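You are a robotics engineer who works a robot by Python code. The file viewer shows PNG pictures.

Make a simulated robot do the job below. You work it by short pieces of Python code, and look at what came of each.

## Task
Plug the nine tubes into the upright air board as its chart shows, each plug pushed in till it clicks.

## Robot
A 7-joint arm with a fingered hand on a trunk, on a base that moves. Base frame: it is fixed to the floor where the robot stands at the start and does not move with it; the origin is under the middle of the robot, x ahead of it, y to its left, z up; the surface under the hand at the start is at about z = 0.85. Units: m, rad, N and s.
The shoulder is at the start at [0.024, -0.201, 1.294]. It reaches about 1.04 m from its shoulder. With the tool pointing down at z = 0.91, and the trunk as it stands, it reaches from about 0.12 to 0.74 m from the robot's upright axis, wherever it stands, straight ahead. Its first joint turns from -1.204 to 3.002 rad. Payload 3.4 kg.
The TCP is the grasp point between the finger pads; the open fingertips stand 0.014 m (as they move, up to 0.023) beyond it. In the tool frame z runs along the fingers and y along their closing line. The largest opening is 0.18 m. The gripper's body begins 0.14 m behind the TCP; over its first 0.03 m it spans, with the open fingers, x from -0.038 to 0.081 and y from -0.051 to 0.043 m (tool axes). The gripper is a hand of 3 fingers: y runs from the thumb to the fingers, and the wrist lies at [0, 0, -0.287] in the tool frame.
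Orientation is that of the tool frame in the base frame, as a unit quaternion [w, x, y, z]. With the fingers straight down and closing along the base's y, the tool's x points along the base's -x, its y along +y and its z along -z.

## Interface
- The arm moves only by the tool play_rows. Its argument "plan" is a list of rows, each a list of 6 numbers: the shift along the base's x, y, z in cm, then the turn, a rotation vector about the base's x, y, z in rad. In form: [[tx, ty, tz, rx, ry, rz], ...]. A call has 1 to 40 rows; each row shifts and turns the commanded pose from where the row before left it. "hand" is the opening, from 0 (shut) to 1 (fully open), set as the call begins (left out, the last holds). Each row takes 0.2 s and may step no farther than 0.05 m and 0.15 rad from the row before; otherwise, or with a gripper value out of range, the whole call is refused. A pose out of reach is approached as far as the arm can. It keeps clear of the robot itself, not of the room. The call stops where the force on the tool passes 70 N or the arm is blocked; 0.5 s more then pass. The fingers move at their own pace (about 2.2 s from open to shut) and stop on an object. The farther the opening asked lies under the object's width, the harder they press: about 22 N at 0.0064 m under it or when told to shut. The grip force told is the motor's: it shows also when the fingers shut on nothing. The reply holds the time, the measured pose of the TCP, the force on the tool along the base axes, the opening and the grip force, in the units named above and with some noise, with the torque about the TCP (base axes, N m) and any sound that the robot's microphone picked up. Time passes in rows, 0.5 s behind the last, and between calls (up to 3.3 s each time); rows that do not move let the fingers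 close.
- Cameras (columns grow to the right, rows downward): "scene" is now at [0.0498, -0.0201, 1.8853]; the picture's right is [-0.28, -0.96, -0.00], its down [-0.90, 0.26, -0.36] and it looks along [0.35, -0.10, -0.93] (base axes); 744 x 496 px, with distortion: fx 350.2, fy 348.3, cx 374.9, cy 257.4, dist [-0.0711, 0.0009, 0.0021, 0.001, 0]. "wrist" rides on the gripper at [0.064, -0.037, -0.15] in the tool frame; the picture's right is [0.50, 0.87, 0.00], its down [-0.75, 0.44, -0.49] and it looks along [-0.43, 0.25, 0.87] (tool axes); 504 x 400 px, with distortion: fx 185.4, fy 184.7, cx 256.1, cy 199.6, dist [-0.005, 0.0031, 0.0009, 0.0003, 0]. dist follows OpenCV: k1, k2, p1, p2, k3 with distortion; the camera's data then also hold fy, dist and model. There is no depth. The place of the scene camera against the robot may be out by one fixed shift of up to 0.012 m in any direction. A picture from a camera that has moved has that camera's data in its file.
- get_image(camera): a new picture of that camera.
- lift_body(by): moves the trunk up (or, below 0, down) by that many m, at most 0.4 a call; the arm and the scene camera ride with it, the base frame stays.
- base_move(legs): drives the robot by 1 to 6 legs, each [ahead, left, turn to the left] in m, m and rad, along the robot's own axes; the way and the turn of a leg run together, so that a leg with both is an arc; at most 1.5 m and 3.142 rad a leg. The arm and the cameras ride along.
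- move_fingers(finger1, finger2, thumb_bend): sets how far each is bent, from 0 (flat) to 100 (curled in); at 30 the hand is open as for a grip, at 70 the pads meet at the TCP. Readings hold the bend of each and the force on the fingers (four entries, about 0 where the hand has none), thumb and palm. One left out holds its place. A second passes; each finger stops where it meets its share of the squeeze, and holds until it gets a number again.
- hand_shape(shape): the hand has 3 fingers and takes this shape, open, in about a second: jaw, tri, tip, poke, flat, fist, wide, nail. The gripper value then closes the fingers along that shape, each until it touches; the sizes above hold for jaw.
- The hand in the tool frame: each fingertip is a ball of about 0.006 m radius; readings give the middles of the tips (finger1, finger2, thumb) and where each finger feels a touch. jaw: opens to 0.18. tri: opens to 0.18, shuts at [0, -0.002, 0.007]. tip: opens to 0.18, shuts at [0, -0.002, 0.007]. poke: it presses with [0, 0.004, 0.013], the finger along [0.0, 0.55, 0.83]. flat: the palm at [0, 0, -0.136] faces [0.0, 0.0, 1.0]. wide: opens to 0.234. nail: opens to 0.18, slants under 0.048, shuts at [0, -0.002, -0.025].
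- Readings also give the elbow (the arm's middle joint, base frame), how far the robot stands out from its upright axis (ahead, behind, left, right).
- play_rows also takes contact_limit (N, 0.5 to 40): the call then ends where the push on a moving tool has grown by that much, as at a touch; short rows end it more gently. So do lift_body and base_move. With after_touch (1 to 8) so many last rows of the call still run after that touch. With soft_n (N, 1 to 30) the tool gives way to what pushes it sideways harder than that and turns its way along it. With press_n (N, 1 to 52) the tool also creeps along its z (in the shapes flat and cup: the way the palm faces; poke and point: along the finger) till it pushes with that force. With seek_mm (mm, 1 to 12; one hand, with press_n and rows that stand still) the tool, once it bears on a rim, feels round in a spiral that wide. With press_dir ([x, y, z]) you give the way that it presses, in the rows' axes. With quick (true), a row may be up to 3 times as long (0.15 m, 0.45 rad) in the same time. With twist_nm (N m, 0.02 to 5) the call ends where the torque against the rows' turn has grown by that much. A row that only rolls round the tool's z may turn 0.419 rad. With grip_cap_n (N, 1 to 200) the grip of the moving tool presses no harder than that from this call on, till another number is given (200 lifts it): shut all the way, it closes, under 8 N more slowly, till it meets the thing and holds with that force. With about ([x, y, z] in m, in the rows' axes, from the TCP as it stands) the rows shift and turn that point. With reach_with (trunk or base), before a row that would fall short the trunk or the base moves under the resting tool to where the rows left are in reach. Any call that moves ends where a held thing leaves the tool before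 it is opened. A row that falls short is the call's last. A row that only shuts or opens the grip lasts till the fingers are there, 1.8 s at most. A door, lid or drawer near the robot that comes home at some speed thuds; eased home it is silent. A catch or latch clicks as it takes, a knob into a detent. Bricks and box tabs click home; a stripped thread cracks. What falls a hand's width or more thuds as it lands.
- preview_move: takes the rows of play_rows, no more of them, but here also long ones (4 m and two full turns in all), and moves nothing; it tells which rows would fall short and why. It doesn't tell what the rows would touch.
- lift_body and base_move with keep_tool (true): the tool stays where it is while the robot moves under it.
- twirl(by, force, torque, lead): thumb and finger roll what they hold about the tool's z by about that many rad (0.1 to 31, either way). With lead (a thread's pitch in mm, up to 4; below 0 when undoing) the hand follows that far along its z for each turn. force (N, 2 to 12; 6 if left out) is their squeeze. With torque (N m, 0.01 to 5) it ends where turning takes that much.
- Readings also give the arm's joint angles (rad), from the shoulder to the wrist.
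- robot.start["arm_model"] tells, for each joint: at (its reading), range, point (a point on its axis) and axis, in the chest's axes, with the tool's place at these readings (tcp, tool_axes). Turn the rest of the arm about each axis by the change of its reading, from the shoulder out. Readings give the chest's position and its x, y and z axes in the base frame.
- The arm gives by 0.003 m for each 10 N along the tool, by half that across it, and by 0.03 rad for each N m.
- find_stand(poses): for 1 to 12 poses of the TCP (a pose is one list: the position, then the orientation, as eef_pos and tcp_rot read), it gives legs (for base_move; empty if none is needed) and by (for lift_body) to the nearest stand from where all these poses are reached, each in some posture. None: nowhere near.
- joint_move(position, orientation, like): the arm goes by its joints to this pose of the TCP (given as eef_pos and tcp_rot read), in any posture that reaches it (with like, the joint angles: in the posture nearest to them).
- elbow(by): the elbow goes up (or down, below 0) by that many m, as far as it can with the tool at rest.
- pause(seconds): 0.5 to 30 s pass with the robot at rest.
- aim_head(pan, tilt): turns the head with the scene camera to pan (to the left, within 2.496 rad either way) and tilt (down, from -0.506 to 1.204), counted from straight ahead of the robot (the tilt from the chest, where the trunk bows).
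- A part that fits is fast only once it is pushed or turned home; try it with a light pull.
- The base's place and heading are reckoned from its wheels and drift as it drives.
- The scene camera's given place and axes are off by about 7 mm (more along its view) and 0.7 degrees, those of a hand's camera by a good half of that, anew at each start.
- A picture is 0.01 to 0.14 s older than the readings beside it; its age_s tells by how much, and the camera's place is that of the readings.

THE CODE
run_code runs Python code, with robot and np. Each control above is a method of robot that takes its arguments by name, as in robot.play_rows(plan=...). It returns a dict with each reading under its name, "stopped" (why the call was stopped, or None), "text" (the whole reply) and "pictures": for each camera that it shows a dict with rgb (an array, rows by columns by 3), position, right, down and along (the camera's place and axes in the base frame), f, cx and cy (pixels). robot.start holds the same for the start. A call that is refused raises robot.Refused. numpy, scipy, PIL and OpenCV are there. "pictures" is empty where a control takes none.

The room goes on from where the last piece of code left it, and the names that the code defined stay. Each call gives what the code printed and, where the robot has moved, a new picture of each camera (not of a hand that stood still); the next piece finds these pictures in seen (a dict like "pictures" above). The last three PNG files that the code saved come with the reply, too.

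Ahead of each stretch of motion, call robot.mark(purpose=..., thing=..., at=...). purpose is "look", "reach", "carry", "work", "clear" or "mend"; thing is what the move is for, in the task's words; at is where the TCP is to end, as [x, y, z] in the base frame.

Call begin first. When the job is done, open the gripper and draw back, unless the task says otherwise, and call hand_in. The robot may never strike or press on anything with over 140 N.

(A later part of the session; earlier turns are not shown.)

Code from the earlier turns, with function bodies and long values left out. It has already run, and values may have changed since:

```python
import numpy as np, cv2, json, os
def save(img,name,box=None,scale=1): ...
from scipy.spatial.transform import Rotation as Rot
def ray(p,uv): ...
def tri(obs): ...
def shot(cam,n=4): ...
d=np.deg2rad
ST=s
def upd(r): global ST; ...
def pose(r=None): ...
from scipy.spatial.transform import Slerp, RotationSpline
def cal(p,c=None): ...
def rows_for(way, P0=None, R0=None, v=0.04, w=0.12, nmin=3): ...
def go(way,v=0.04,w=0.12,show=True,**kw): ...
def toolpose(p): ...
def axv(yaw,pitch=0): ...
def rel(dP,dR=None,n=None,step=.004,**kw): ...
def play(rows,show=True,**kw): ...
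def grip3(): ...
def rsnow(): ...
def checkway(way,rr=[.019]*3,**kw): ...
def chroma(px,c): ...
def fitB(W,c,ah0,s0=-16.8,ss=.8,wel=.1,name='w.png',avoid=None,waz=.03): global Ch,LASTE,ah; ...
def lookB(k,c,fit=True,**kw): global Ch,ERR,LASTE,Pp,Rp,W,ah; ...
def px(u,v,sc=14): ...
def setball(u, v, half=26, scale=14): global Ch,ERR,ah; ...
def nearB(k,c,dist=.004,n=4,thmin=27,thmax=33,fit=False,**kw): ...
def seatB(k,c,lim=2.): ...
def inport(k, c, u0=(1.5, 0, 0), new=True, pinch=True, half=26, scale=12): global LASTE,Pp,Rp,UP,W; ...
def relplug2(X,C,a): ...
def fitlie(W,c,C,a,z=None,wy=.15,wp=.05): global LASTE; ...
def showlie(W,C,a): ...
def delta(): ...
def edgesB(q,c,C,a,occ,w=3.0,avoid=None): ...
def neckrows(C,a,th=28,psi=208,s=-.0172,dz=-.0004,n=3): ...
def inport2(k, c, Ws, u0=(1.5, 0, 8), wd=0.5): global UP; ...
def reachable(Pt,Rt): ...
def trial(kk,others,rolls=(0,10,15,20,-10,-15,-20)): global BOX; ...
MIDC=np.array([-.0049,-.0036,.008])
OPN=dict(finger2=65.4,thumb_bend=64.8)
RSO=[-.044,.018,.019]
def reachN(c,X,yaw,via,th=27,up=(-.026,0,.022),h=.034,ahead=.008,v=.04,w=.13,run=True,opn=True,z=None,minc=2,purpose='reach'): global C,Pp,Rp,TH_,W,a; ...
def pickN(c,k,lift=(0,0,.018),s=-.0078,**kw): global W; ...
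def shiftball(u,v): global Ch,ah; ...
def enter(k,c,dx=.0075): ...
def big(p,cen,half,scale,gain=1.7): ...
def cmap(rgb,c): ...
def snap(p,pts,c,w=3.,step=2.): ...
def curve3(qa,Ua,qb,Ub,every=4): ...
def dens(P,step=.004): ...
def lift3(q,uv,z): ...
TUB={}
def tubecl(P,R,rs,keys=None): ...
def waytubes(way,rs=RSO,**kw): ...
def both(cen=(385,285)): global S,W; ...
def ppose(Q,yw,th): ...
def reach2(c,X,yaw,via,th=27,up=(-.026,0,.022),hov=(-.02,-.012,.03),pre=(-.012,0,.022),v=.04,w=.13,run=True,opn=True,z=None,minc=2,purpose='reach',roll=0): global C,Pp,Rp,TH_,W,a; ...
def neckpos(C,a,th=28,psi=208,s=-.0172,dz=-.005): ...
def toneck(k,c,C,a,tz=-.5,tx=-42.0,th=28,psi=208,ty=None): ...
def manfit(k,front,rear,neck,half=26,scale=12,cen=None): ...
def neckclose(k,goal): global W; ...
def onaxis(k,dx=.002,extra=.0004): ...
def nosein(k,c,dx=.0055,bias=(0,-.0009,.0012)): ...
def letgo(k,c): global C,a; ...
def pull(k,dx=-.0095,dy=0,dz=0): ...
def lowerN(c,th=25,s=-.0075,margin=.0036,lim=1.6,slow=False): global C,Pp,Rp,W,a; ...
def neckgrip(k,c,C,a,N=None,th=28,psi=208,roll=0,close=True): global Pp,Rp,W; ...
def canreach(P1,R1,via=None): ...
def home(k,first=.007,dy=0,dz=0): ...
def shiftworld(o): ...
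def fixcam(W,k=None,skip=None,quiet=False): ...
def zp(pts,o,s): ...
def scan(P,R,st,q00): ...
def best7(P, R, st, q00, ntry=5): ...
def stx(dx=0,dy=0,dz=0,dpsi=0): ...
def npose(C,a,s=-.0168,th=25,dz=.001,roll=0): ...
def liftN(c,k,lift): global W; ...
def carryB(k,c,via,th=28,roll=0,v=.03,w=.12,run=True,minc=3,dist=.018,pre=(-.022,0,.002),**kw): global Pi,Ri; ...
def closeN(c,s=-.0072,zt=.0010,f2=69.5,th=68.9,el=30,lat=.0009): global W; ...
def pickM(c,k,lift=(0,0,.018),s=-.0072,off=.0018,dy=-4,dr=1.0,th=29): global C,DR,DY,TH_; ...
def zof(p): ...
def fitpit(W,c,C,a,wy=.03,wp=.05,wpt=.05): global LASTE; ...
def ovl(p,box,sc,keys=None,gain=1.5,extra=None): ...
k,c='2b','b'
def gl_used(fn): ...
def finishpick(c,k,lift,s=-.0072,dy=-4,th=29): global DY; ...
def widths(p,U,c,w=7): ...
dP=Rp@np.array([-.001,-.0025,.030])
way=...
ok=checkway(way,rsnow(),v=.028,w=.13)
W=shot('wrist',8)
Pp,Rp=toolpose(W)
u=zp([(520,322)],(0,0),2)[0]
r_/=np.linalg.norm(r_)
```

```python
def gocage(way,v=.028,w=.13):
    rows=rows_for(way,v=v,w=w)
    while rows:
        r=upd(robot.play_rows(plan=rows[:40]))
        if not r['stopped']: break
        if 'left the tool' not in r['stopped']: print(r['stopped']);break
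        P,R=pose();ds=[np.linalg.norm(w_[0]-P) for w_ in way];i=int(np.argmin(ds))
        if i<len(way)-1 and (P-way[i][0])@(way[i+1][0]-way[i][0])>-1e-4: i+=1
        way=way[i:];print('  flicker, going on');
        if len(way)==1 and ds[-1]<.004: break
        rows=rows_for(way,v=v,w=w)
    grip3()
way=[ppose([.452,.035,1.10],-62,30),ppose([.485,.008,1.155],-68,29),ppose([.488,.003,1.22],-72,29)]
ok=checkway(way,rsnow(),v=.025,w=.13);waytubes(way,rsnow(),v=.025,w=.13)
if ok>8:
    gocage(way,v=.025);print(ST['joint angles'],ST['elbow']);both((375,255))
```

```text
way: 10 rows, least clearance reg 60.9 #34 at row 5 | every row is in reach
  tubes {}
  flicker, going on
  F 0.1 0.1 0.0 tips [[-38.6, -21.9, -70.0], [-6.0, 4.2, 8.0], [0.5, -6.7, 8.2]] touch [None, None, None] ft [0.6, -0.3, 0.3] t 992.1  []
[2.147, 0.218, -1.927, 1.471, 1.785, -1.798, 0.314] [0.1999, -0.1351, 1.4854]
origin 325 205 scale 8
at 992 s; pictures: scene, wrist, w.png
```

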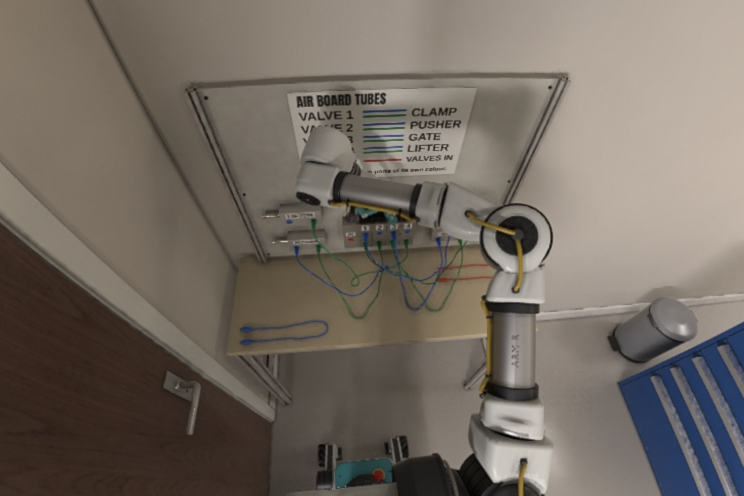

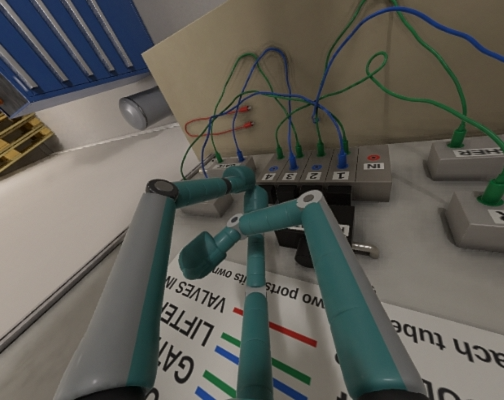

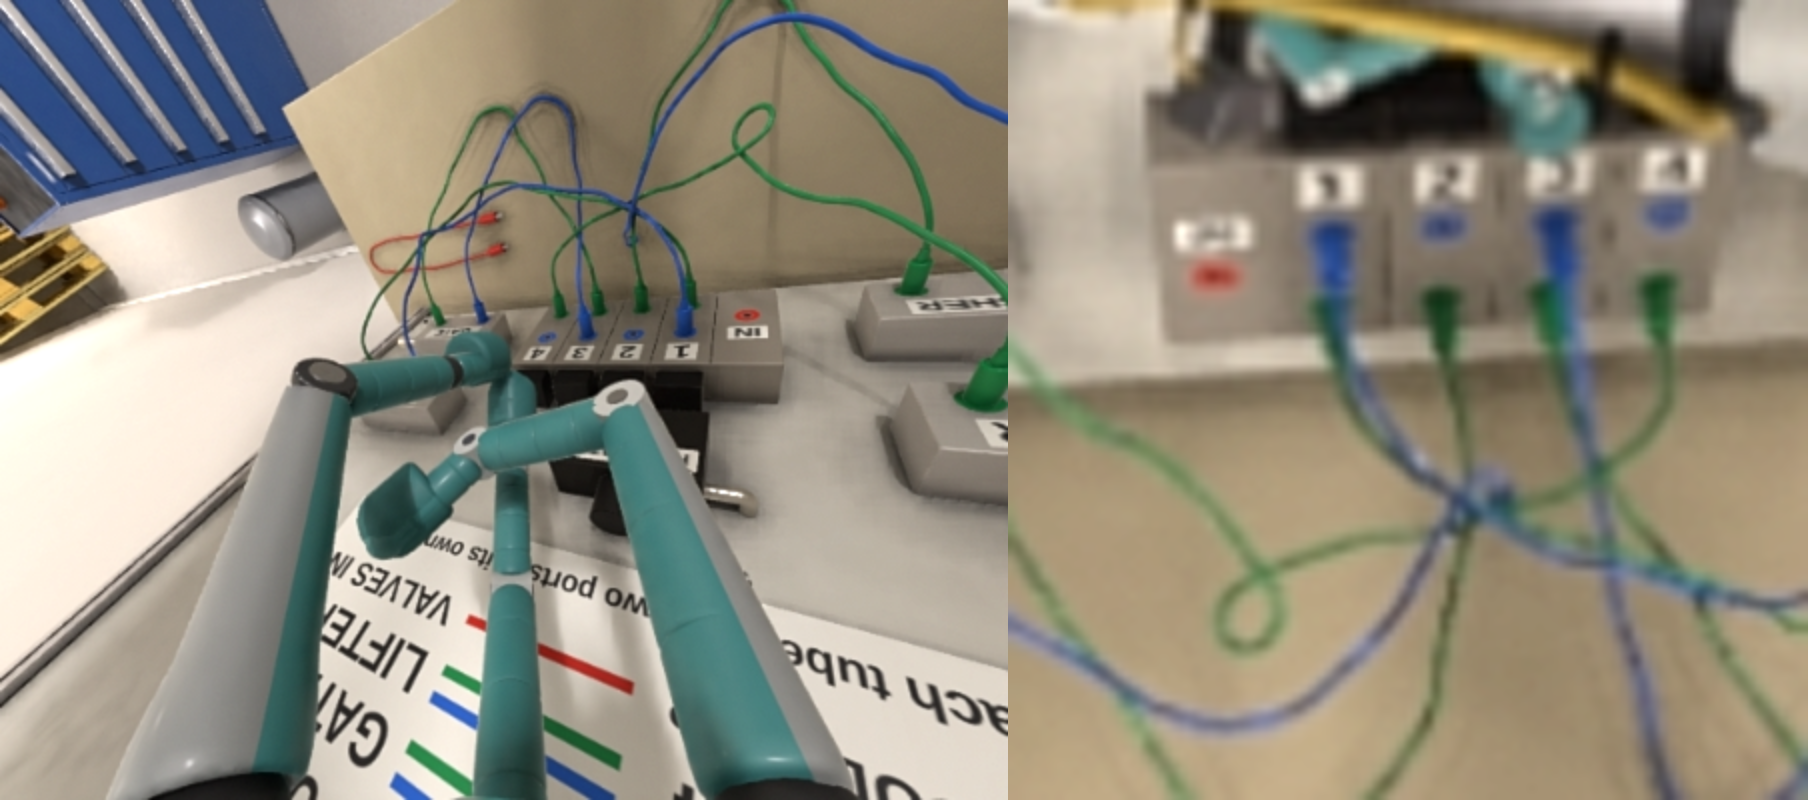

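```python
W=shot('wrist',8);S=shot('scene',10);W_d2=W;S_d2=S
save(ovl(W,(250,0,504,180),5,keys=[],gain=1.7),'w.png');save(ovl(S,(285,225,425,330),9,keys=[],gain=1.5),'s.png');print(cal(W)['position'])
```

```text
[0.3978 0.0984 1.3364]
at 992 s; pictures: w.png, s.png
```

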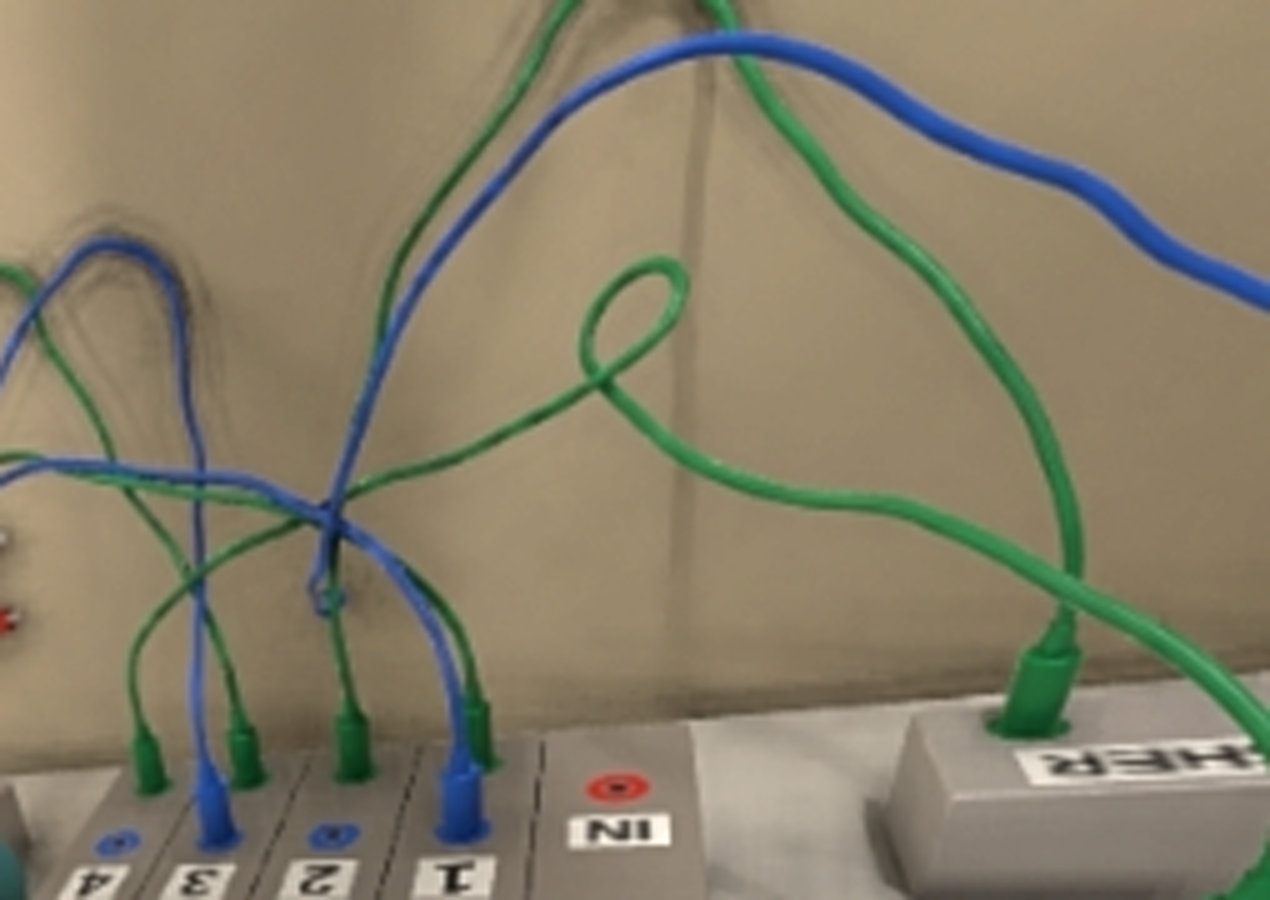

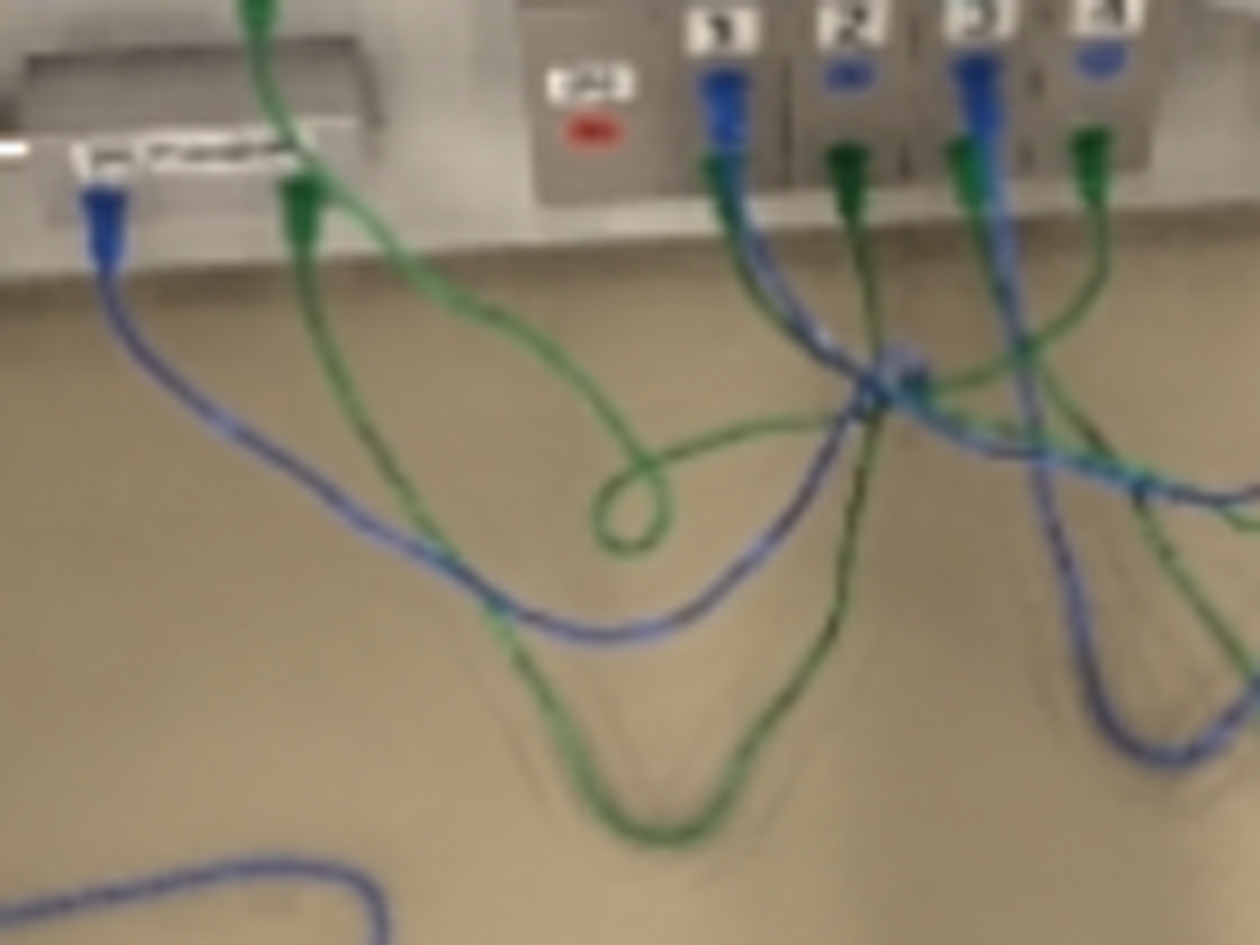

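```python
W=fixcam(W_d2,k);qd=cal(W);qs=cal(S_d2)
Ud=snap(W,zp([(322,570),(335,500),(355,440),(380,365),(410,300),(455,235),(520,160),(570,105),(640,65),(720,43),(790,50),(860,82),(930,130),(1000,160),(1080,185),(1160,245),(1250,292)],(250,0),5),'b',w=1.5,step=1.5)
Usd=snap(S_d2,zp([(105,270),(125,335),(185,395),(260,450),(340,505),(420,550),(500,605),(570,632),(630,634),(700,610),(760,555),(810,490),(845,425),(870,380)],(285,225),9),'b',w=1.,step=1.)
cvd=curve3(qd,Ud,qs,Usd,every=5);wd=widths(W,Ud,'b',w=5)
for i,r_ in enumerate(cvd):
    w_=np.nanmean(wd[max(0,5*i-3):5*i+4,0]);rr_=ray(qd,r_[:2]);rr_/=np.linalg.norm(rr_);print(r_.round(1),(qd['position']+rr_*.0039/w_).round(3))
print('cross',tri([(qd,zp([(333,520)],(250,0),5)[0]),(qs,zp([(868,383)],(285,225),9)[0])]))
print('plug',tri([(qd,zp([(327,598)],(250,0),5)[0]),(qs,zp([(915,380)],(285,225),9)[0])]))
```

```text
portfit n 72 r 9.42 rms 0.31
fixcam ['Lg', '1b', '3b', '2b'] [-0.1   0.06 -0.37  0.02  0.05  0.  ] res px 0.13
[313.7 113.6 515.9   6.9 944.1   3.2  38.4] [0.459 0.051 1.132]
[315.7 106.3 497.2  17.1 966.    0.5  15.8] [0.454 0.053 1.128]
[316.9  98.9 482.1  23.4 980.    0.1  11.4] [0.448 0.053 1.123]
[319.1  91.7 470.4  29.4 987.1   0.    8.7] [0.449 0.049 1.088]
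[321.5  84.6 460.4  34.7 991.1   0.   10.6] [0.442 0.054 1.094]
[323.9  77.5 451.4  39.2 992.7   0.   10.7] [0.436 0.057 1.094]
[326.4  70.5 443.2  43.6 993.3   0.1  10.8] [0.428 0.061 1.104]
[329.5  63.6 435.7  48.4 994.    0.    9.4] [0.423 0.065 1.11 ]
[333.1  57.  429.5  53.4 992.2   0.    9. ] [0.423 0.062 1.062]
[337.3  50.8 424.1  58.9 990.6   0.1   9. ] [0.419 0.067 1.057]
[341.9  44.9 419.4  64.7 988.7   0.    8.6] [0.415 0.071 1.051]
[346.8  39.2 415.2  70.4 985.1   0.    7.6] [0.412 0.076 1.052]
[351.7  33.5 411.2  76.1 982.1   0.    7.6] [0.409 0.08  1.05 ]
[356.5  27.7 407.1  81.6 981.2   0.    8.1] [0.405 0.084 1.041]
[361.7  22.1 403.5  87.2 979.9   0.1   7.6] [0.403 0.089 1.029]
[367.6  17.8 401.5  93.7 977.9   0.    7.2] [0.401 0.094 1.019]
[374.4  14.3 400.7 100.8 975.9   0.1   7.2] [0.4   0.101 1.008]
[381.3  11.4 400.5 107.9 974.1   0.    6.7] [0.4   0.107 0.994]
[388.5   9.2 401.1 115.4 972.5   0.    6.7] [0.401 0.115 0.978]
[395.8   8.4 403.  122.9 970.5   0.1   6.7] [0.403 0.122 0.978]
[403.4   9.  406.3 130.6 969.3   0.1   7.1] [0.407 0.132 0.951]
[410.5  10.7 410.4 138.1 967.7   0.    6.7] [0.411 0.14  0.952]
[417.6  13.4 415.5 145.6 966.4   0.1   7.6] [0.417 0.148 0.945]
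[424.2  17.1 421.3 152.8 965.3   0.    8. ] [0.422 0.155 0.947]
[430.4  21.5 427.7 159.6 964.9   0.1   8.5] [0.429 0.163 0.944]
[436.6  25.4 433.5 166.2 965.6   0.1   8. ] [0.436 0.17  0.945]
[443.3  28.6 438.7 173.1 966.4   0.1   7.9] [0.441 0.177 0.947]
[450.3  31.3 443.6 180.3 966.1   0.1   7.9] [0.445 0.183 0.954]
[457.5  33.4 447.9 187.3 966.3   0.1   7.8] [0.45  0.192 0.949]
[464.7  35.8 452.3 194.1 967.1   0.    7.3] [0.456 0.2   0.944]
[471.   39.6 457.9 200.6 967.7   0.1   8.2] [0.462 0.207 0.945]
[476.7  44.8 464.8 207.2 967.3   0.    8.1] [0.469 0.214 0.943]
[482.6  49.5 471.4 213.8 967.    0.1   8.1] [0.477 0.222 0.941]
[489.2  53.  476.7 220.2 968.1   0.1   8. ] [0.482 0.228 0.945]
[496.1  56.  481.3 226.5 969.7   0.1   7.9] [0.486 0.233 0.95 ]
cross (array([0.49  , 0.0207, 0.9774]), [array([-0.1,  0.1]), array([-0.1,  0. ])])
plug (array([ 0.5465, -0.0054,  0.8864]), [array([-0.2,  0.1]), array([-0.1,  0.1])])
at 992 s; pictures: none, as the robot has not moved
```

```python
LBm=dens(np.r_[[(.557,.289,.975),(.52,.27,.972)],cvd[::-1][:-1,2:5]/1e3,[(.515,.008,.945),(.535,0,.91),(.5465,-.005,.886)]]);TUB['LB']=LBm
RB0=TUB['RB'].copy();wgt=np.exp(-(np.linalg.norm(RB0-[.495,.02,1.005],axis=1)/.06)**2)*np.clip((.556-RB0[:,0])/.05,0,1);TUB['RB']=RB0+np.outer(wgt,[-.003,0,-.03])
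yw,th=-27,29;fd=np.sin(d(th))*axv(yw)-np.array([0,0,np.cos(d(th))])
Qc=np.array([.462,.034,.990]);Ph,Rh=ppose(Qc-.022*fd,yw,th);P,R=pose();sl=Slerp([0,1],Rot.from_matrix([R,Rh]))
way=[(np.array([.452,.03,1.12]),sl(.6).as_matrix()),(Ph-.03*fd+[0,0,.003],sl(.97).as_matrix()),(Ph,Rh)]
ok=checkway(way,RSO,v=.04,w=.13);waytubes(way,RSO,v=.04,w=.13);print(tubecl(*ppose(Qc+.002*fd,yw,th),RSO,['LB','RB','RG','LGl','G2r']))
if ok>3:
    robot.mark(purpose='mend',thing='blue tube of PUSHER whose plug slipped',at=ppose(Qc,yw,th)[0].round(3).tolist())
    upd(robot.move_fingers(**OPN))
    go(way,v=.04,w=.13,show=False);grip3();print(ST['joint angles'])
    W=fixcam(shot('wrist',6),k);Pp,Rp=toolpose(W)
    save(ovl(W,(120,80,400,300),4,keys=['LB'],gain=1.8),'w.png')
```

```text
way: 9 rows, least clearance t1b 49.2 #25 at row 8 | every row is in reach
  tubes {'LB': (15.6, 42, 8)}
{'G2r': (37.4, 42), 'LGl': (16.8, 21), 'RG': (18.6, 21), 'RB': (23.9, 21), 'LB': (6.8, 42)}
  F 0.1 0.0 0.1 tips [[-38.6, -21.9, -70.0], [-15.0, 9.0, 6.6], [0.4, -19.8, 6.6]] touch [None, None, None] ft [0.5, -0.3, -0.3] t 995.2  []
[1.927, 0.435, -2.11, 2.08, 1.196, -1.344, 0.133]
portfit n 34 r 9.32 rms 0.11
fixcam ['Lg', 'Gb', '2g', '3b', '2b'] [ 0.91  0.93  0.36  0.02 -0.1   0.12] res px 0.24
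at 995 s; pictures: scene, wrist, w.png
```

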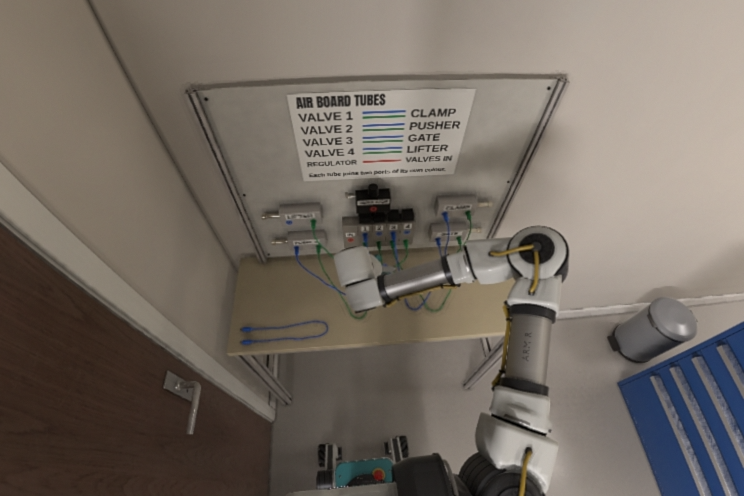

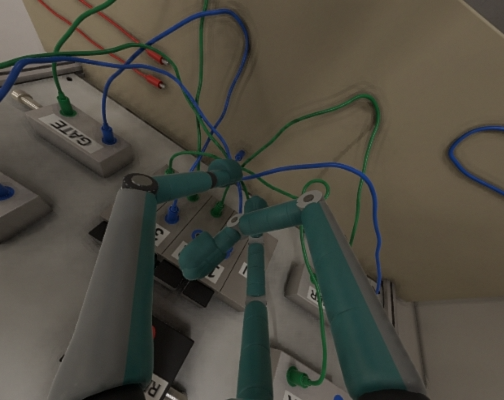

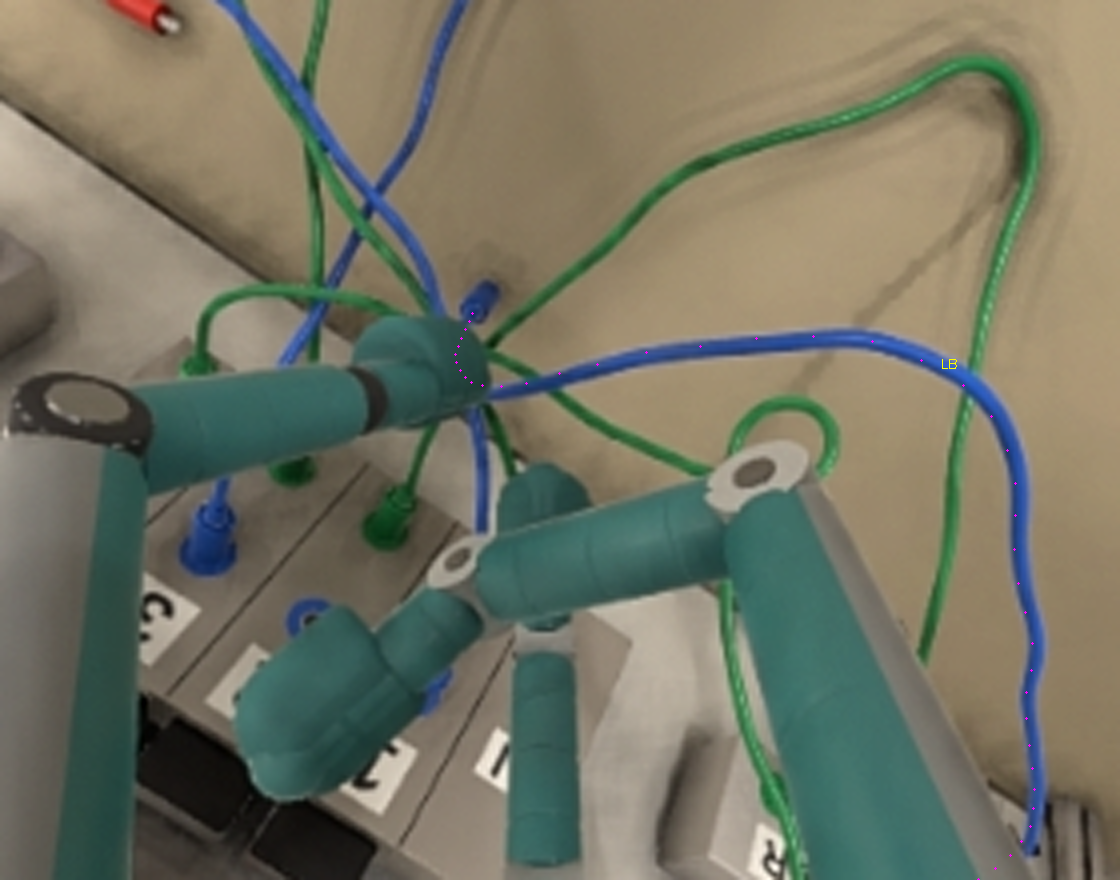

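```python
q=cal(W);Ue=snap(W,zp([(495,393),(540,383),(590,368),(650,353),(720,345),(800,339),(870,339),(930,358)],(120,80),4),'b',w=2.,step=1.5)
cve=curve3(q,Ue,qd,Ud,every=3)
for r_ in cve[:12]: print(r_.round(1),'tool',((r_[2:5]/1e3-Pp)@Rp*1e3).round(1))
```

```text
[243.4 178.1 469.5  30.2 990.4   0.    3.2] tool [-9.2 -9.1 33.8]
[247.8 177.2 462.5  33.8 992.4   0.    3.3] tool [-4.  -6.3 28.2]
[252.2 176.2 455.7  37.1 994.2   0.1   3.4] tool [ 1.1 -3.8 23. ]
[256.7 175.3 449.8  40.3 995.7   0.1   3.1] tool [ 5.6 -1.3 18.4]
[261.  174.  445.   42.9 995.7   0.1   2.8] tool [ 9.8  1.  15.7]
[265.3 172.7 440.   45.5 996.4   0.1   2.5] tool [13.8  3.1 12.4]
[269.6 171.6 436.4  48.1 995.8   0.1   2.5] tool [17.2  5.7 10.7]
[274.  170.4 433.   50.6 994.9   0.1   2.2] tool [20.5  8.1  9.4]
[278.3 169.3 429.6  53.2 994.2   0.1   2.2] tool [23.7 10.6  8. ]
[282.7 168.5 427.   55.9 993.1   0.1   2.3] tool [26.4 13.4  7.4]
[287.1 167.9 424.5  58.6 992.    0.1   1.9] tool [29.  16.2  6.5]
[291.6 167.2 421.9  61.4 991.1   0.1   1.9] tool [31.6 18.9  5.7]
at 995 s; pictures: none, as the robot has not moved
```

```python
dP=Rp@np.array([0,-.0044,.0207])
play(rel(dP*.3,n=1)+rel(dP*.45,n=1)+rel(dP*.25,n=1),show=False,grip_cap_n=40);grip3()
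upd(robot.move_fingers(finger2=71.0,thumb_bend=71.0));grip3();print(ST['bend'])
f=np.array(ST['fingertips']);print('apart',np.linalg.norm(f[1]-f[2]))
W=shot('wrist',6);Pp,Rp=toolpose(W)
save(ovl(W,(190,130,320,240),8,keys=[],gain=1.8),'w.png')
```

```text
F 0.0 0.0 0.0 tips [[-38.6, -21.9, -70.0], [-15.0, 9.0, 6.6], [0.4, -19.8, 6.6]] touch [None, None, None] ft [-0.1, -0.2, 0.3] t 996.2  []
  F 0.0 0.0 0.0 tips [[-38.6, -21.9, -70.0], [-5.0, 5.1, 5.9], [0.4, -8.0, 7.9]] touch [None, None, None] ft [0.07, -0.26, 0.13] t 997.0  []
[100.0, 70.0, 70.0]
apart 0.01430978686074674
at 997 s; pictures: scene, wrist, w.png
```

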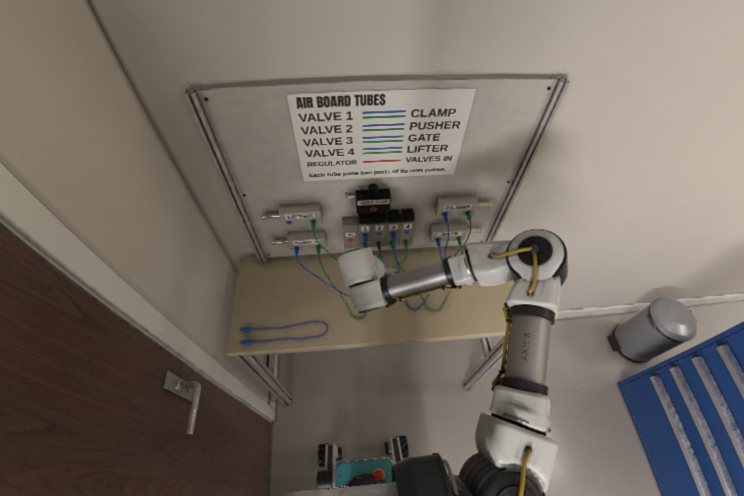

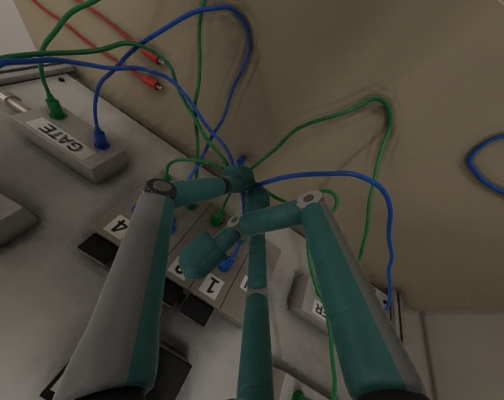

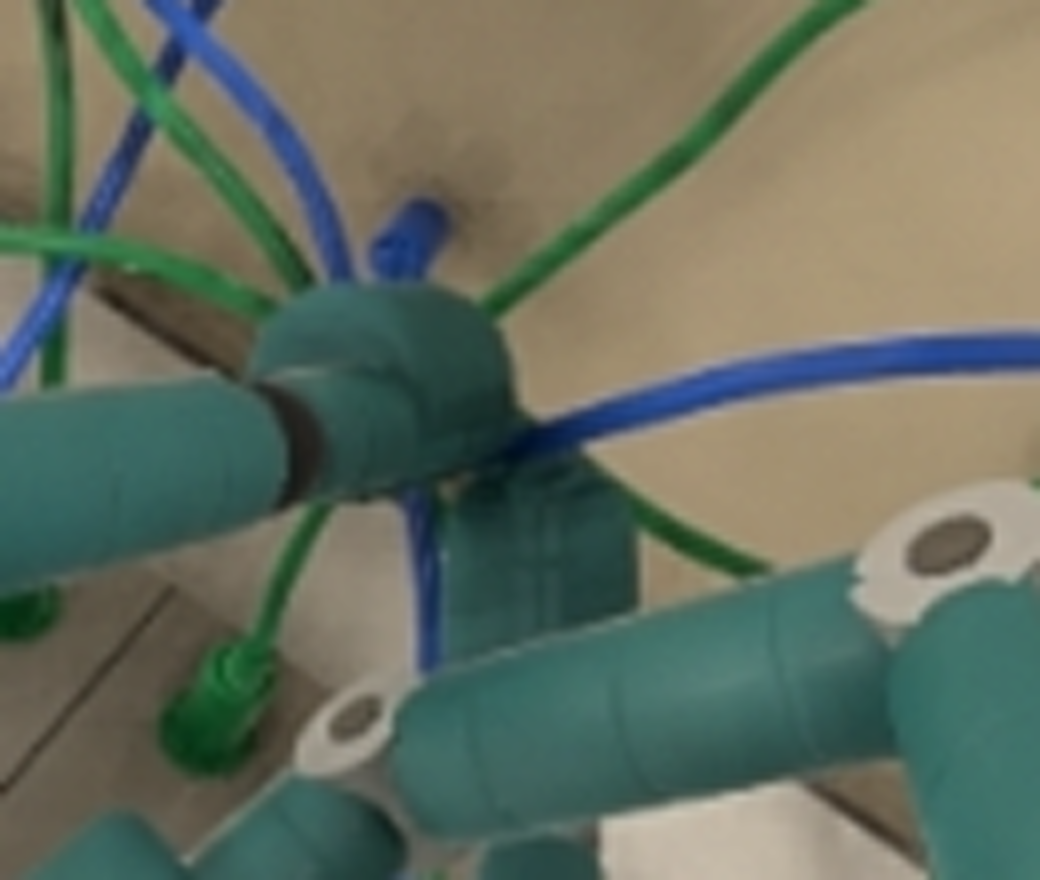

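```python
LBm=TUB.pop('LB');i=np.argmin(np.linalg.norm(LBm-[.46,.035,.993],axis=1));sL=np.r_[0,np.cumsum(np.linalg.norm(np.diff(LBm,axis=0),axis=1))];print('s pinch',sL[i],sL[-1])
way=[ppose([.472,.030,1.04],-32,27),ppose([.492,.025,1.11],-40,24),ppose([.497,.035,1.17],-46,22),ppose([.49,.058,1.215],-50,22)]
print([round(float(np.linalg.norm(w_[0]+w_[1]@MIDC-[.557,.289,.975])),3) for w_ in [pose()]+way])
ok=checkway(way,rsnow(),v=.022,w=.13);waytubes(way,rsnow(),v=.022,w=.13)
if ok>8:
    robot.mark(purpose='mend',thing='lift the slipped blue plug out by its tube',at=way[-1][0].round(3).tolist())
    gocage(way,v=.022);print(ST['joint angles'],ST['elbow']);both((375,255))
```

```text
s pinch 0.34849394442179293 0.49261560321109
[0.277, 0.28, 0.304, 0.326, 0.34]
  way: 13 rows, least clearance t1b 44.5 #26 at row 1 | every row is in reach
  tubes {}
  F 0.0 0.1 0.0 tips [[-38.6, -21.9, -70.0], [-5.0, 5.1, 5.9], [0.4, -8.0, 7.9]] touch [None, None, None] ft [0.3, 0.5, -0.1] t 1000.1  []
[2.149, 0.262, -1.861, 1.566, 1.778, -1.649, 0.03] [0.1945, -0.1491, 1.4895]
origin 325 205 scale 8
at 1001 s; pictures: scene, wrist, w.png
```

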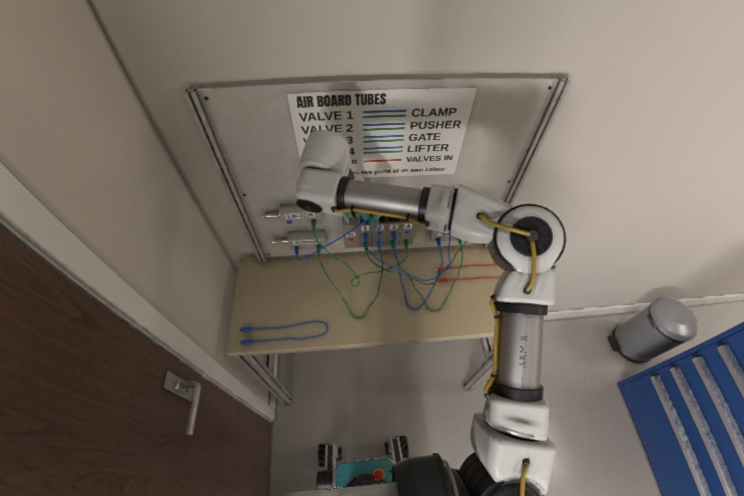

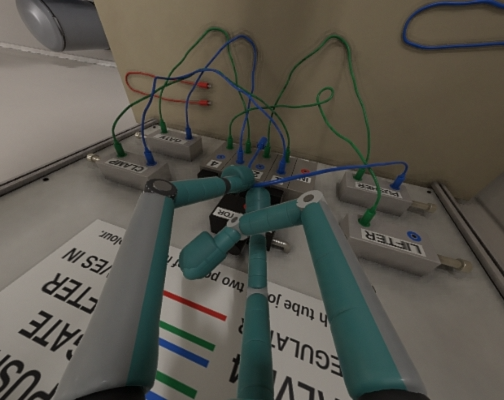

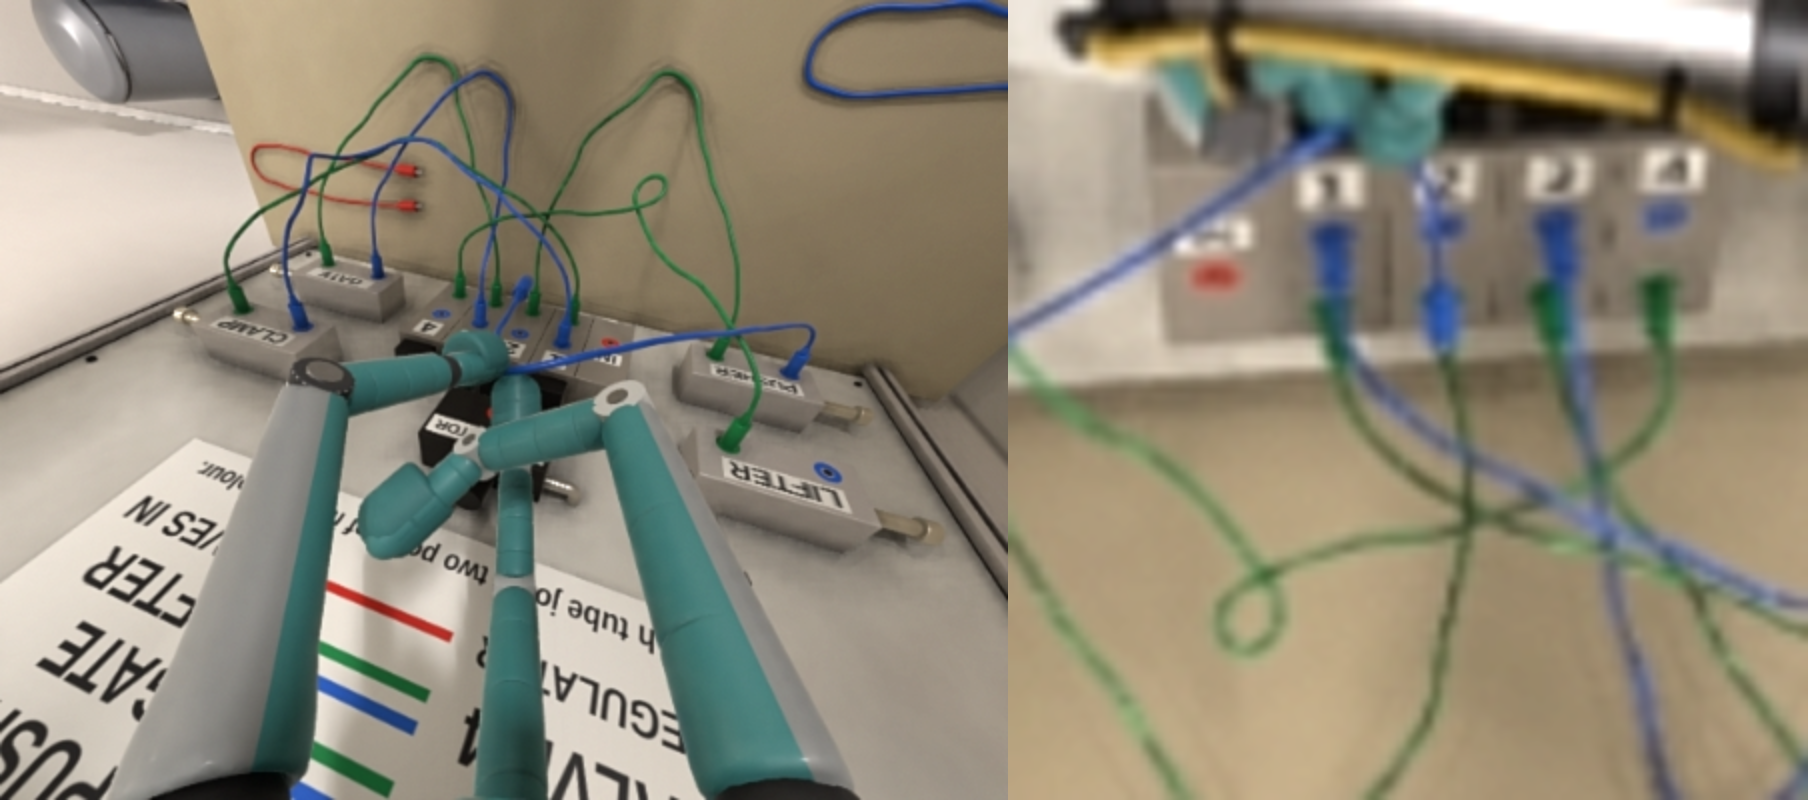

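```python
way=[ppose([.44,.062,1.205],-54,22),ppose([.37,.075,1.155],-62,21),ppose([.332,.075,1.085],-70,20),ppose([.318,.082,1.02],-75,18)]
print([round(float(np.linalg.norm(w_[0]+w_[1]@MIDC-[.557,.289,.975])),3) for w_ in [pose()]+way])
ok=checkway(way,rsnow(),v=.025,w=.13);waytubes(way,rsnow(),v=.025,w=.13)
if ok>8:
    robot.mark(purpose='mend',thing='lay the blue plug on the table to grip it anew',at=ppose([.318,.185,.865],-78,15)[0].round(3).tolist())
    gocage(way,v=.025);print(ST['joint angles'],ST['elbow']);both((365,305))
```

```text
[0.341, 0.344, 0.336, 0.329, 0.319]
  way: 14 rows, least clearance reg 96.2 #26 at row 0 | every row is in reach
  tubes {}
  F 0.0 0.1 0.1 tips [[-38.6, -21.9, -70.0], [-5.0, 5.1, 5.9], [0.4, -8.0, 7.9]] touch [None, None, None] ft [0.2, 0.9, -0.8] t 1004.1  []
[2.023, 0.265, -1.993, 2.058, 1.777, -1.442, 0.925] [0.2179, -0.1556, 1.4434]
origin 315 255 scale 8
at 1004 s; pictures: scene, wrist, w.png
```

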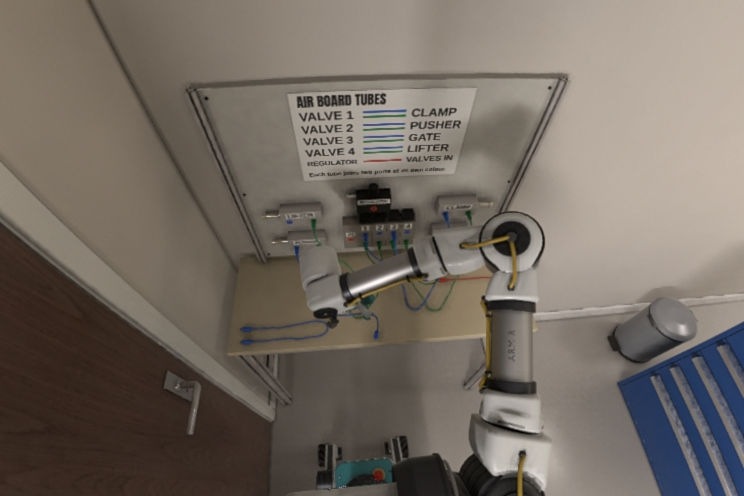

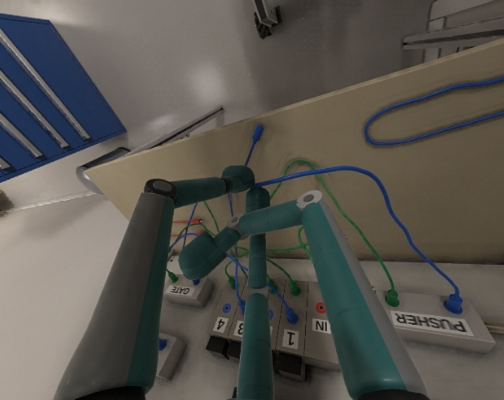

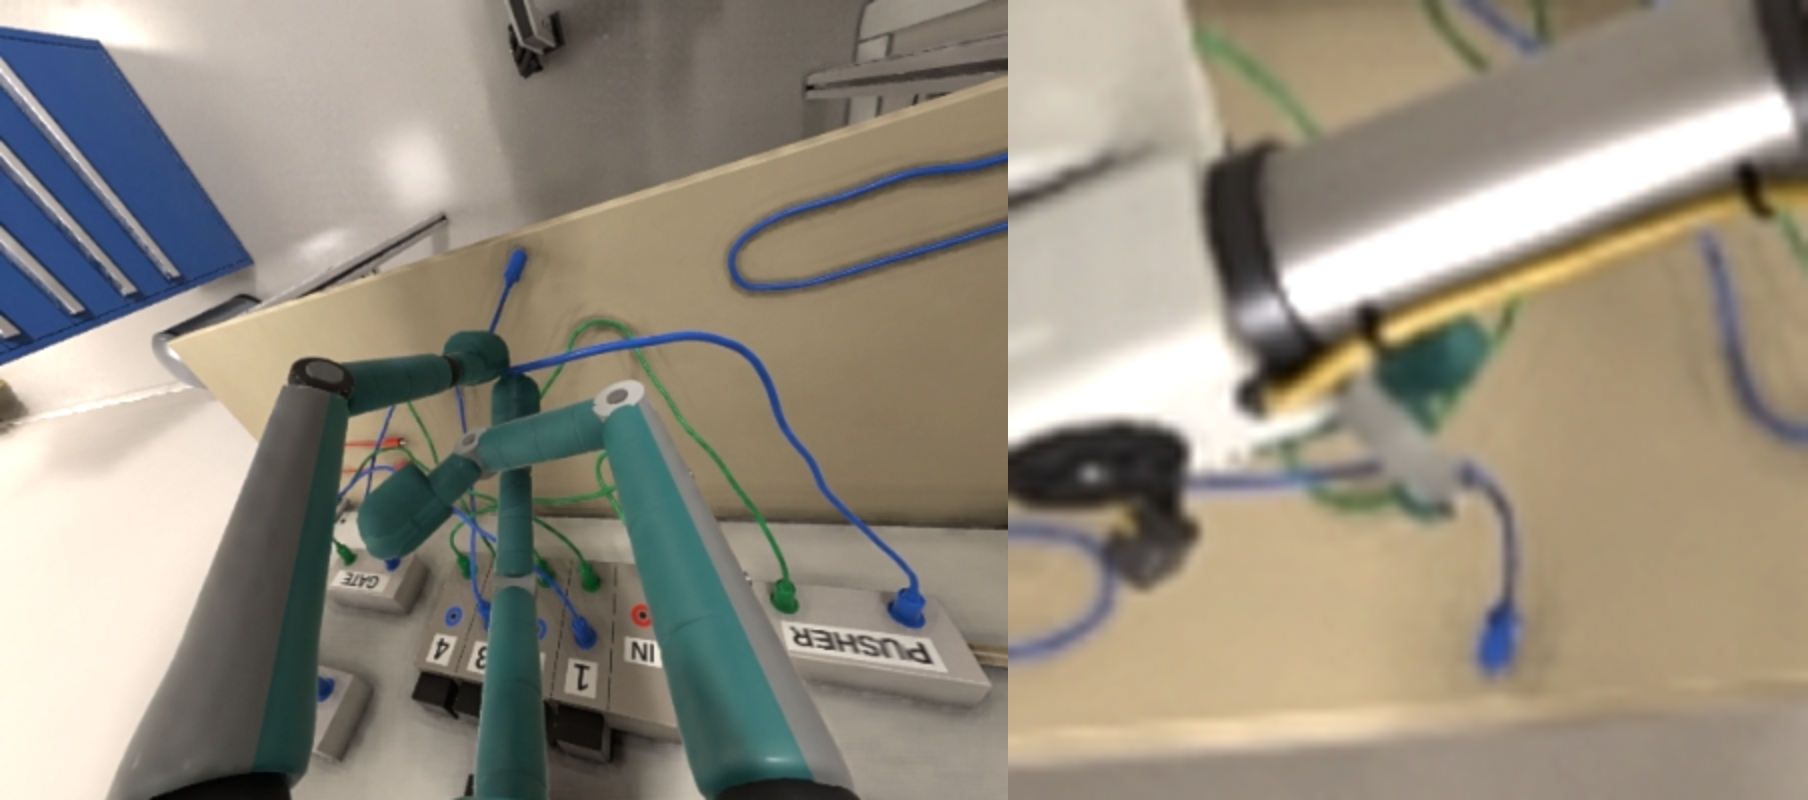

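```python
qw_,qs_=cal(W),cal(S)
for nm,uw,us in [('front',(520,251),(1494-1008,668)),('rear',(511,280),(1500-1008,618))]:
    print(nm,tri([(qw_,zp([uw],(0,0),2)[0]),(qs_,zp([us],(315,255),8)[0])]))
Pp,Rp=toolpose(W);print(Pp+Rp@MIDC)
```

```text
front (array([0.3042, 0.0535, 0.8559]), [array([-0.2,  0.8]), array([-0.2,  0.4])])
rear (array([0.3156, 0.05  , 0.8838]), [array([ 0. , -0.5]), array([ 0.1, -0.2])])
[0.3201 0.0822 1.0204]
at 1004 s; pictures: none, as the robot has not moved
```

```python
way=[ppose([.348,.06,1.034],-72,19),ppose([.378,.035,1.028],-68,20),ppose([.362,.065,1.008],-66,20),ppose([.338,.112,.96],-68,18)]
print([round(float(np.linalg.norm(w_[0]+w_[1]@MIDC-[.557,.289,.975])),3) for w_ in [pose()]+way])
ok=checkway(way,rsnow(),v=.018,w=.13);waytubes(way,rsnow(),v=.018,w=.13)
if ok>8:
    gocage(way,v=.018);print(ST['joint angles'],ST['elbow']);both((365,305))
```

```text
[0.319, 0.316, 0.315, 0.299, 0.282]
  way: 13 rows, least clearance t1b 115.3 #32 at row 5 | every row is in reach
  tubes {}
  F 0.0 0.1 0.0 tips [[-38.6, -21.9, -70.0], [-5.0, 5.1, 5.9], [0.4, -8.0, 7.9]] touch [None, None, None] ft [-1.0, -0.1, -0.2] t 1007.2  []
[1.906, 0.182, -2.058, 1.988, 1.625, -1.368, 0.873] [0.24, -0.121, 1.4063]
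origin 315 255 scale 8
at 1008 s; pictures: scene, wrist, w.png
```

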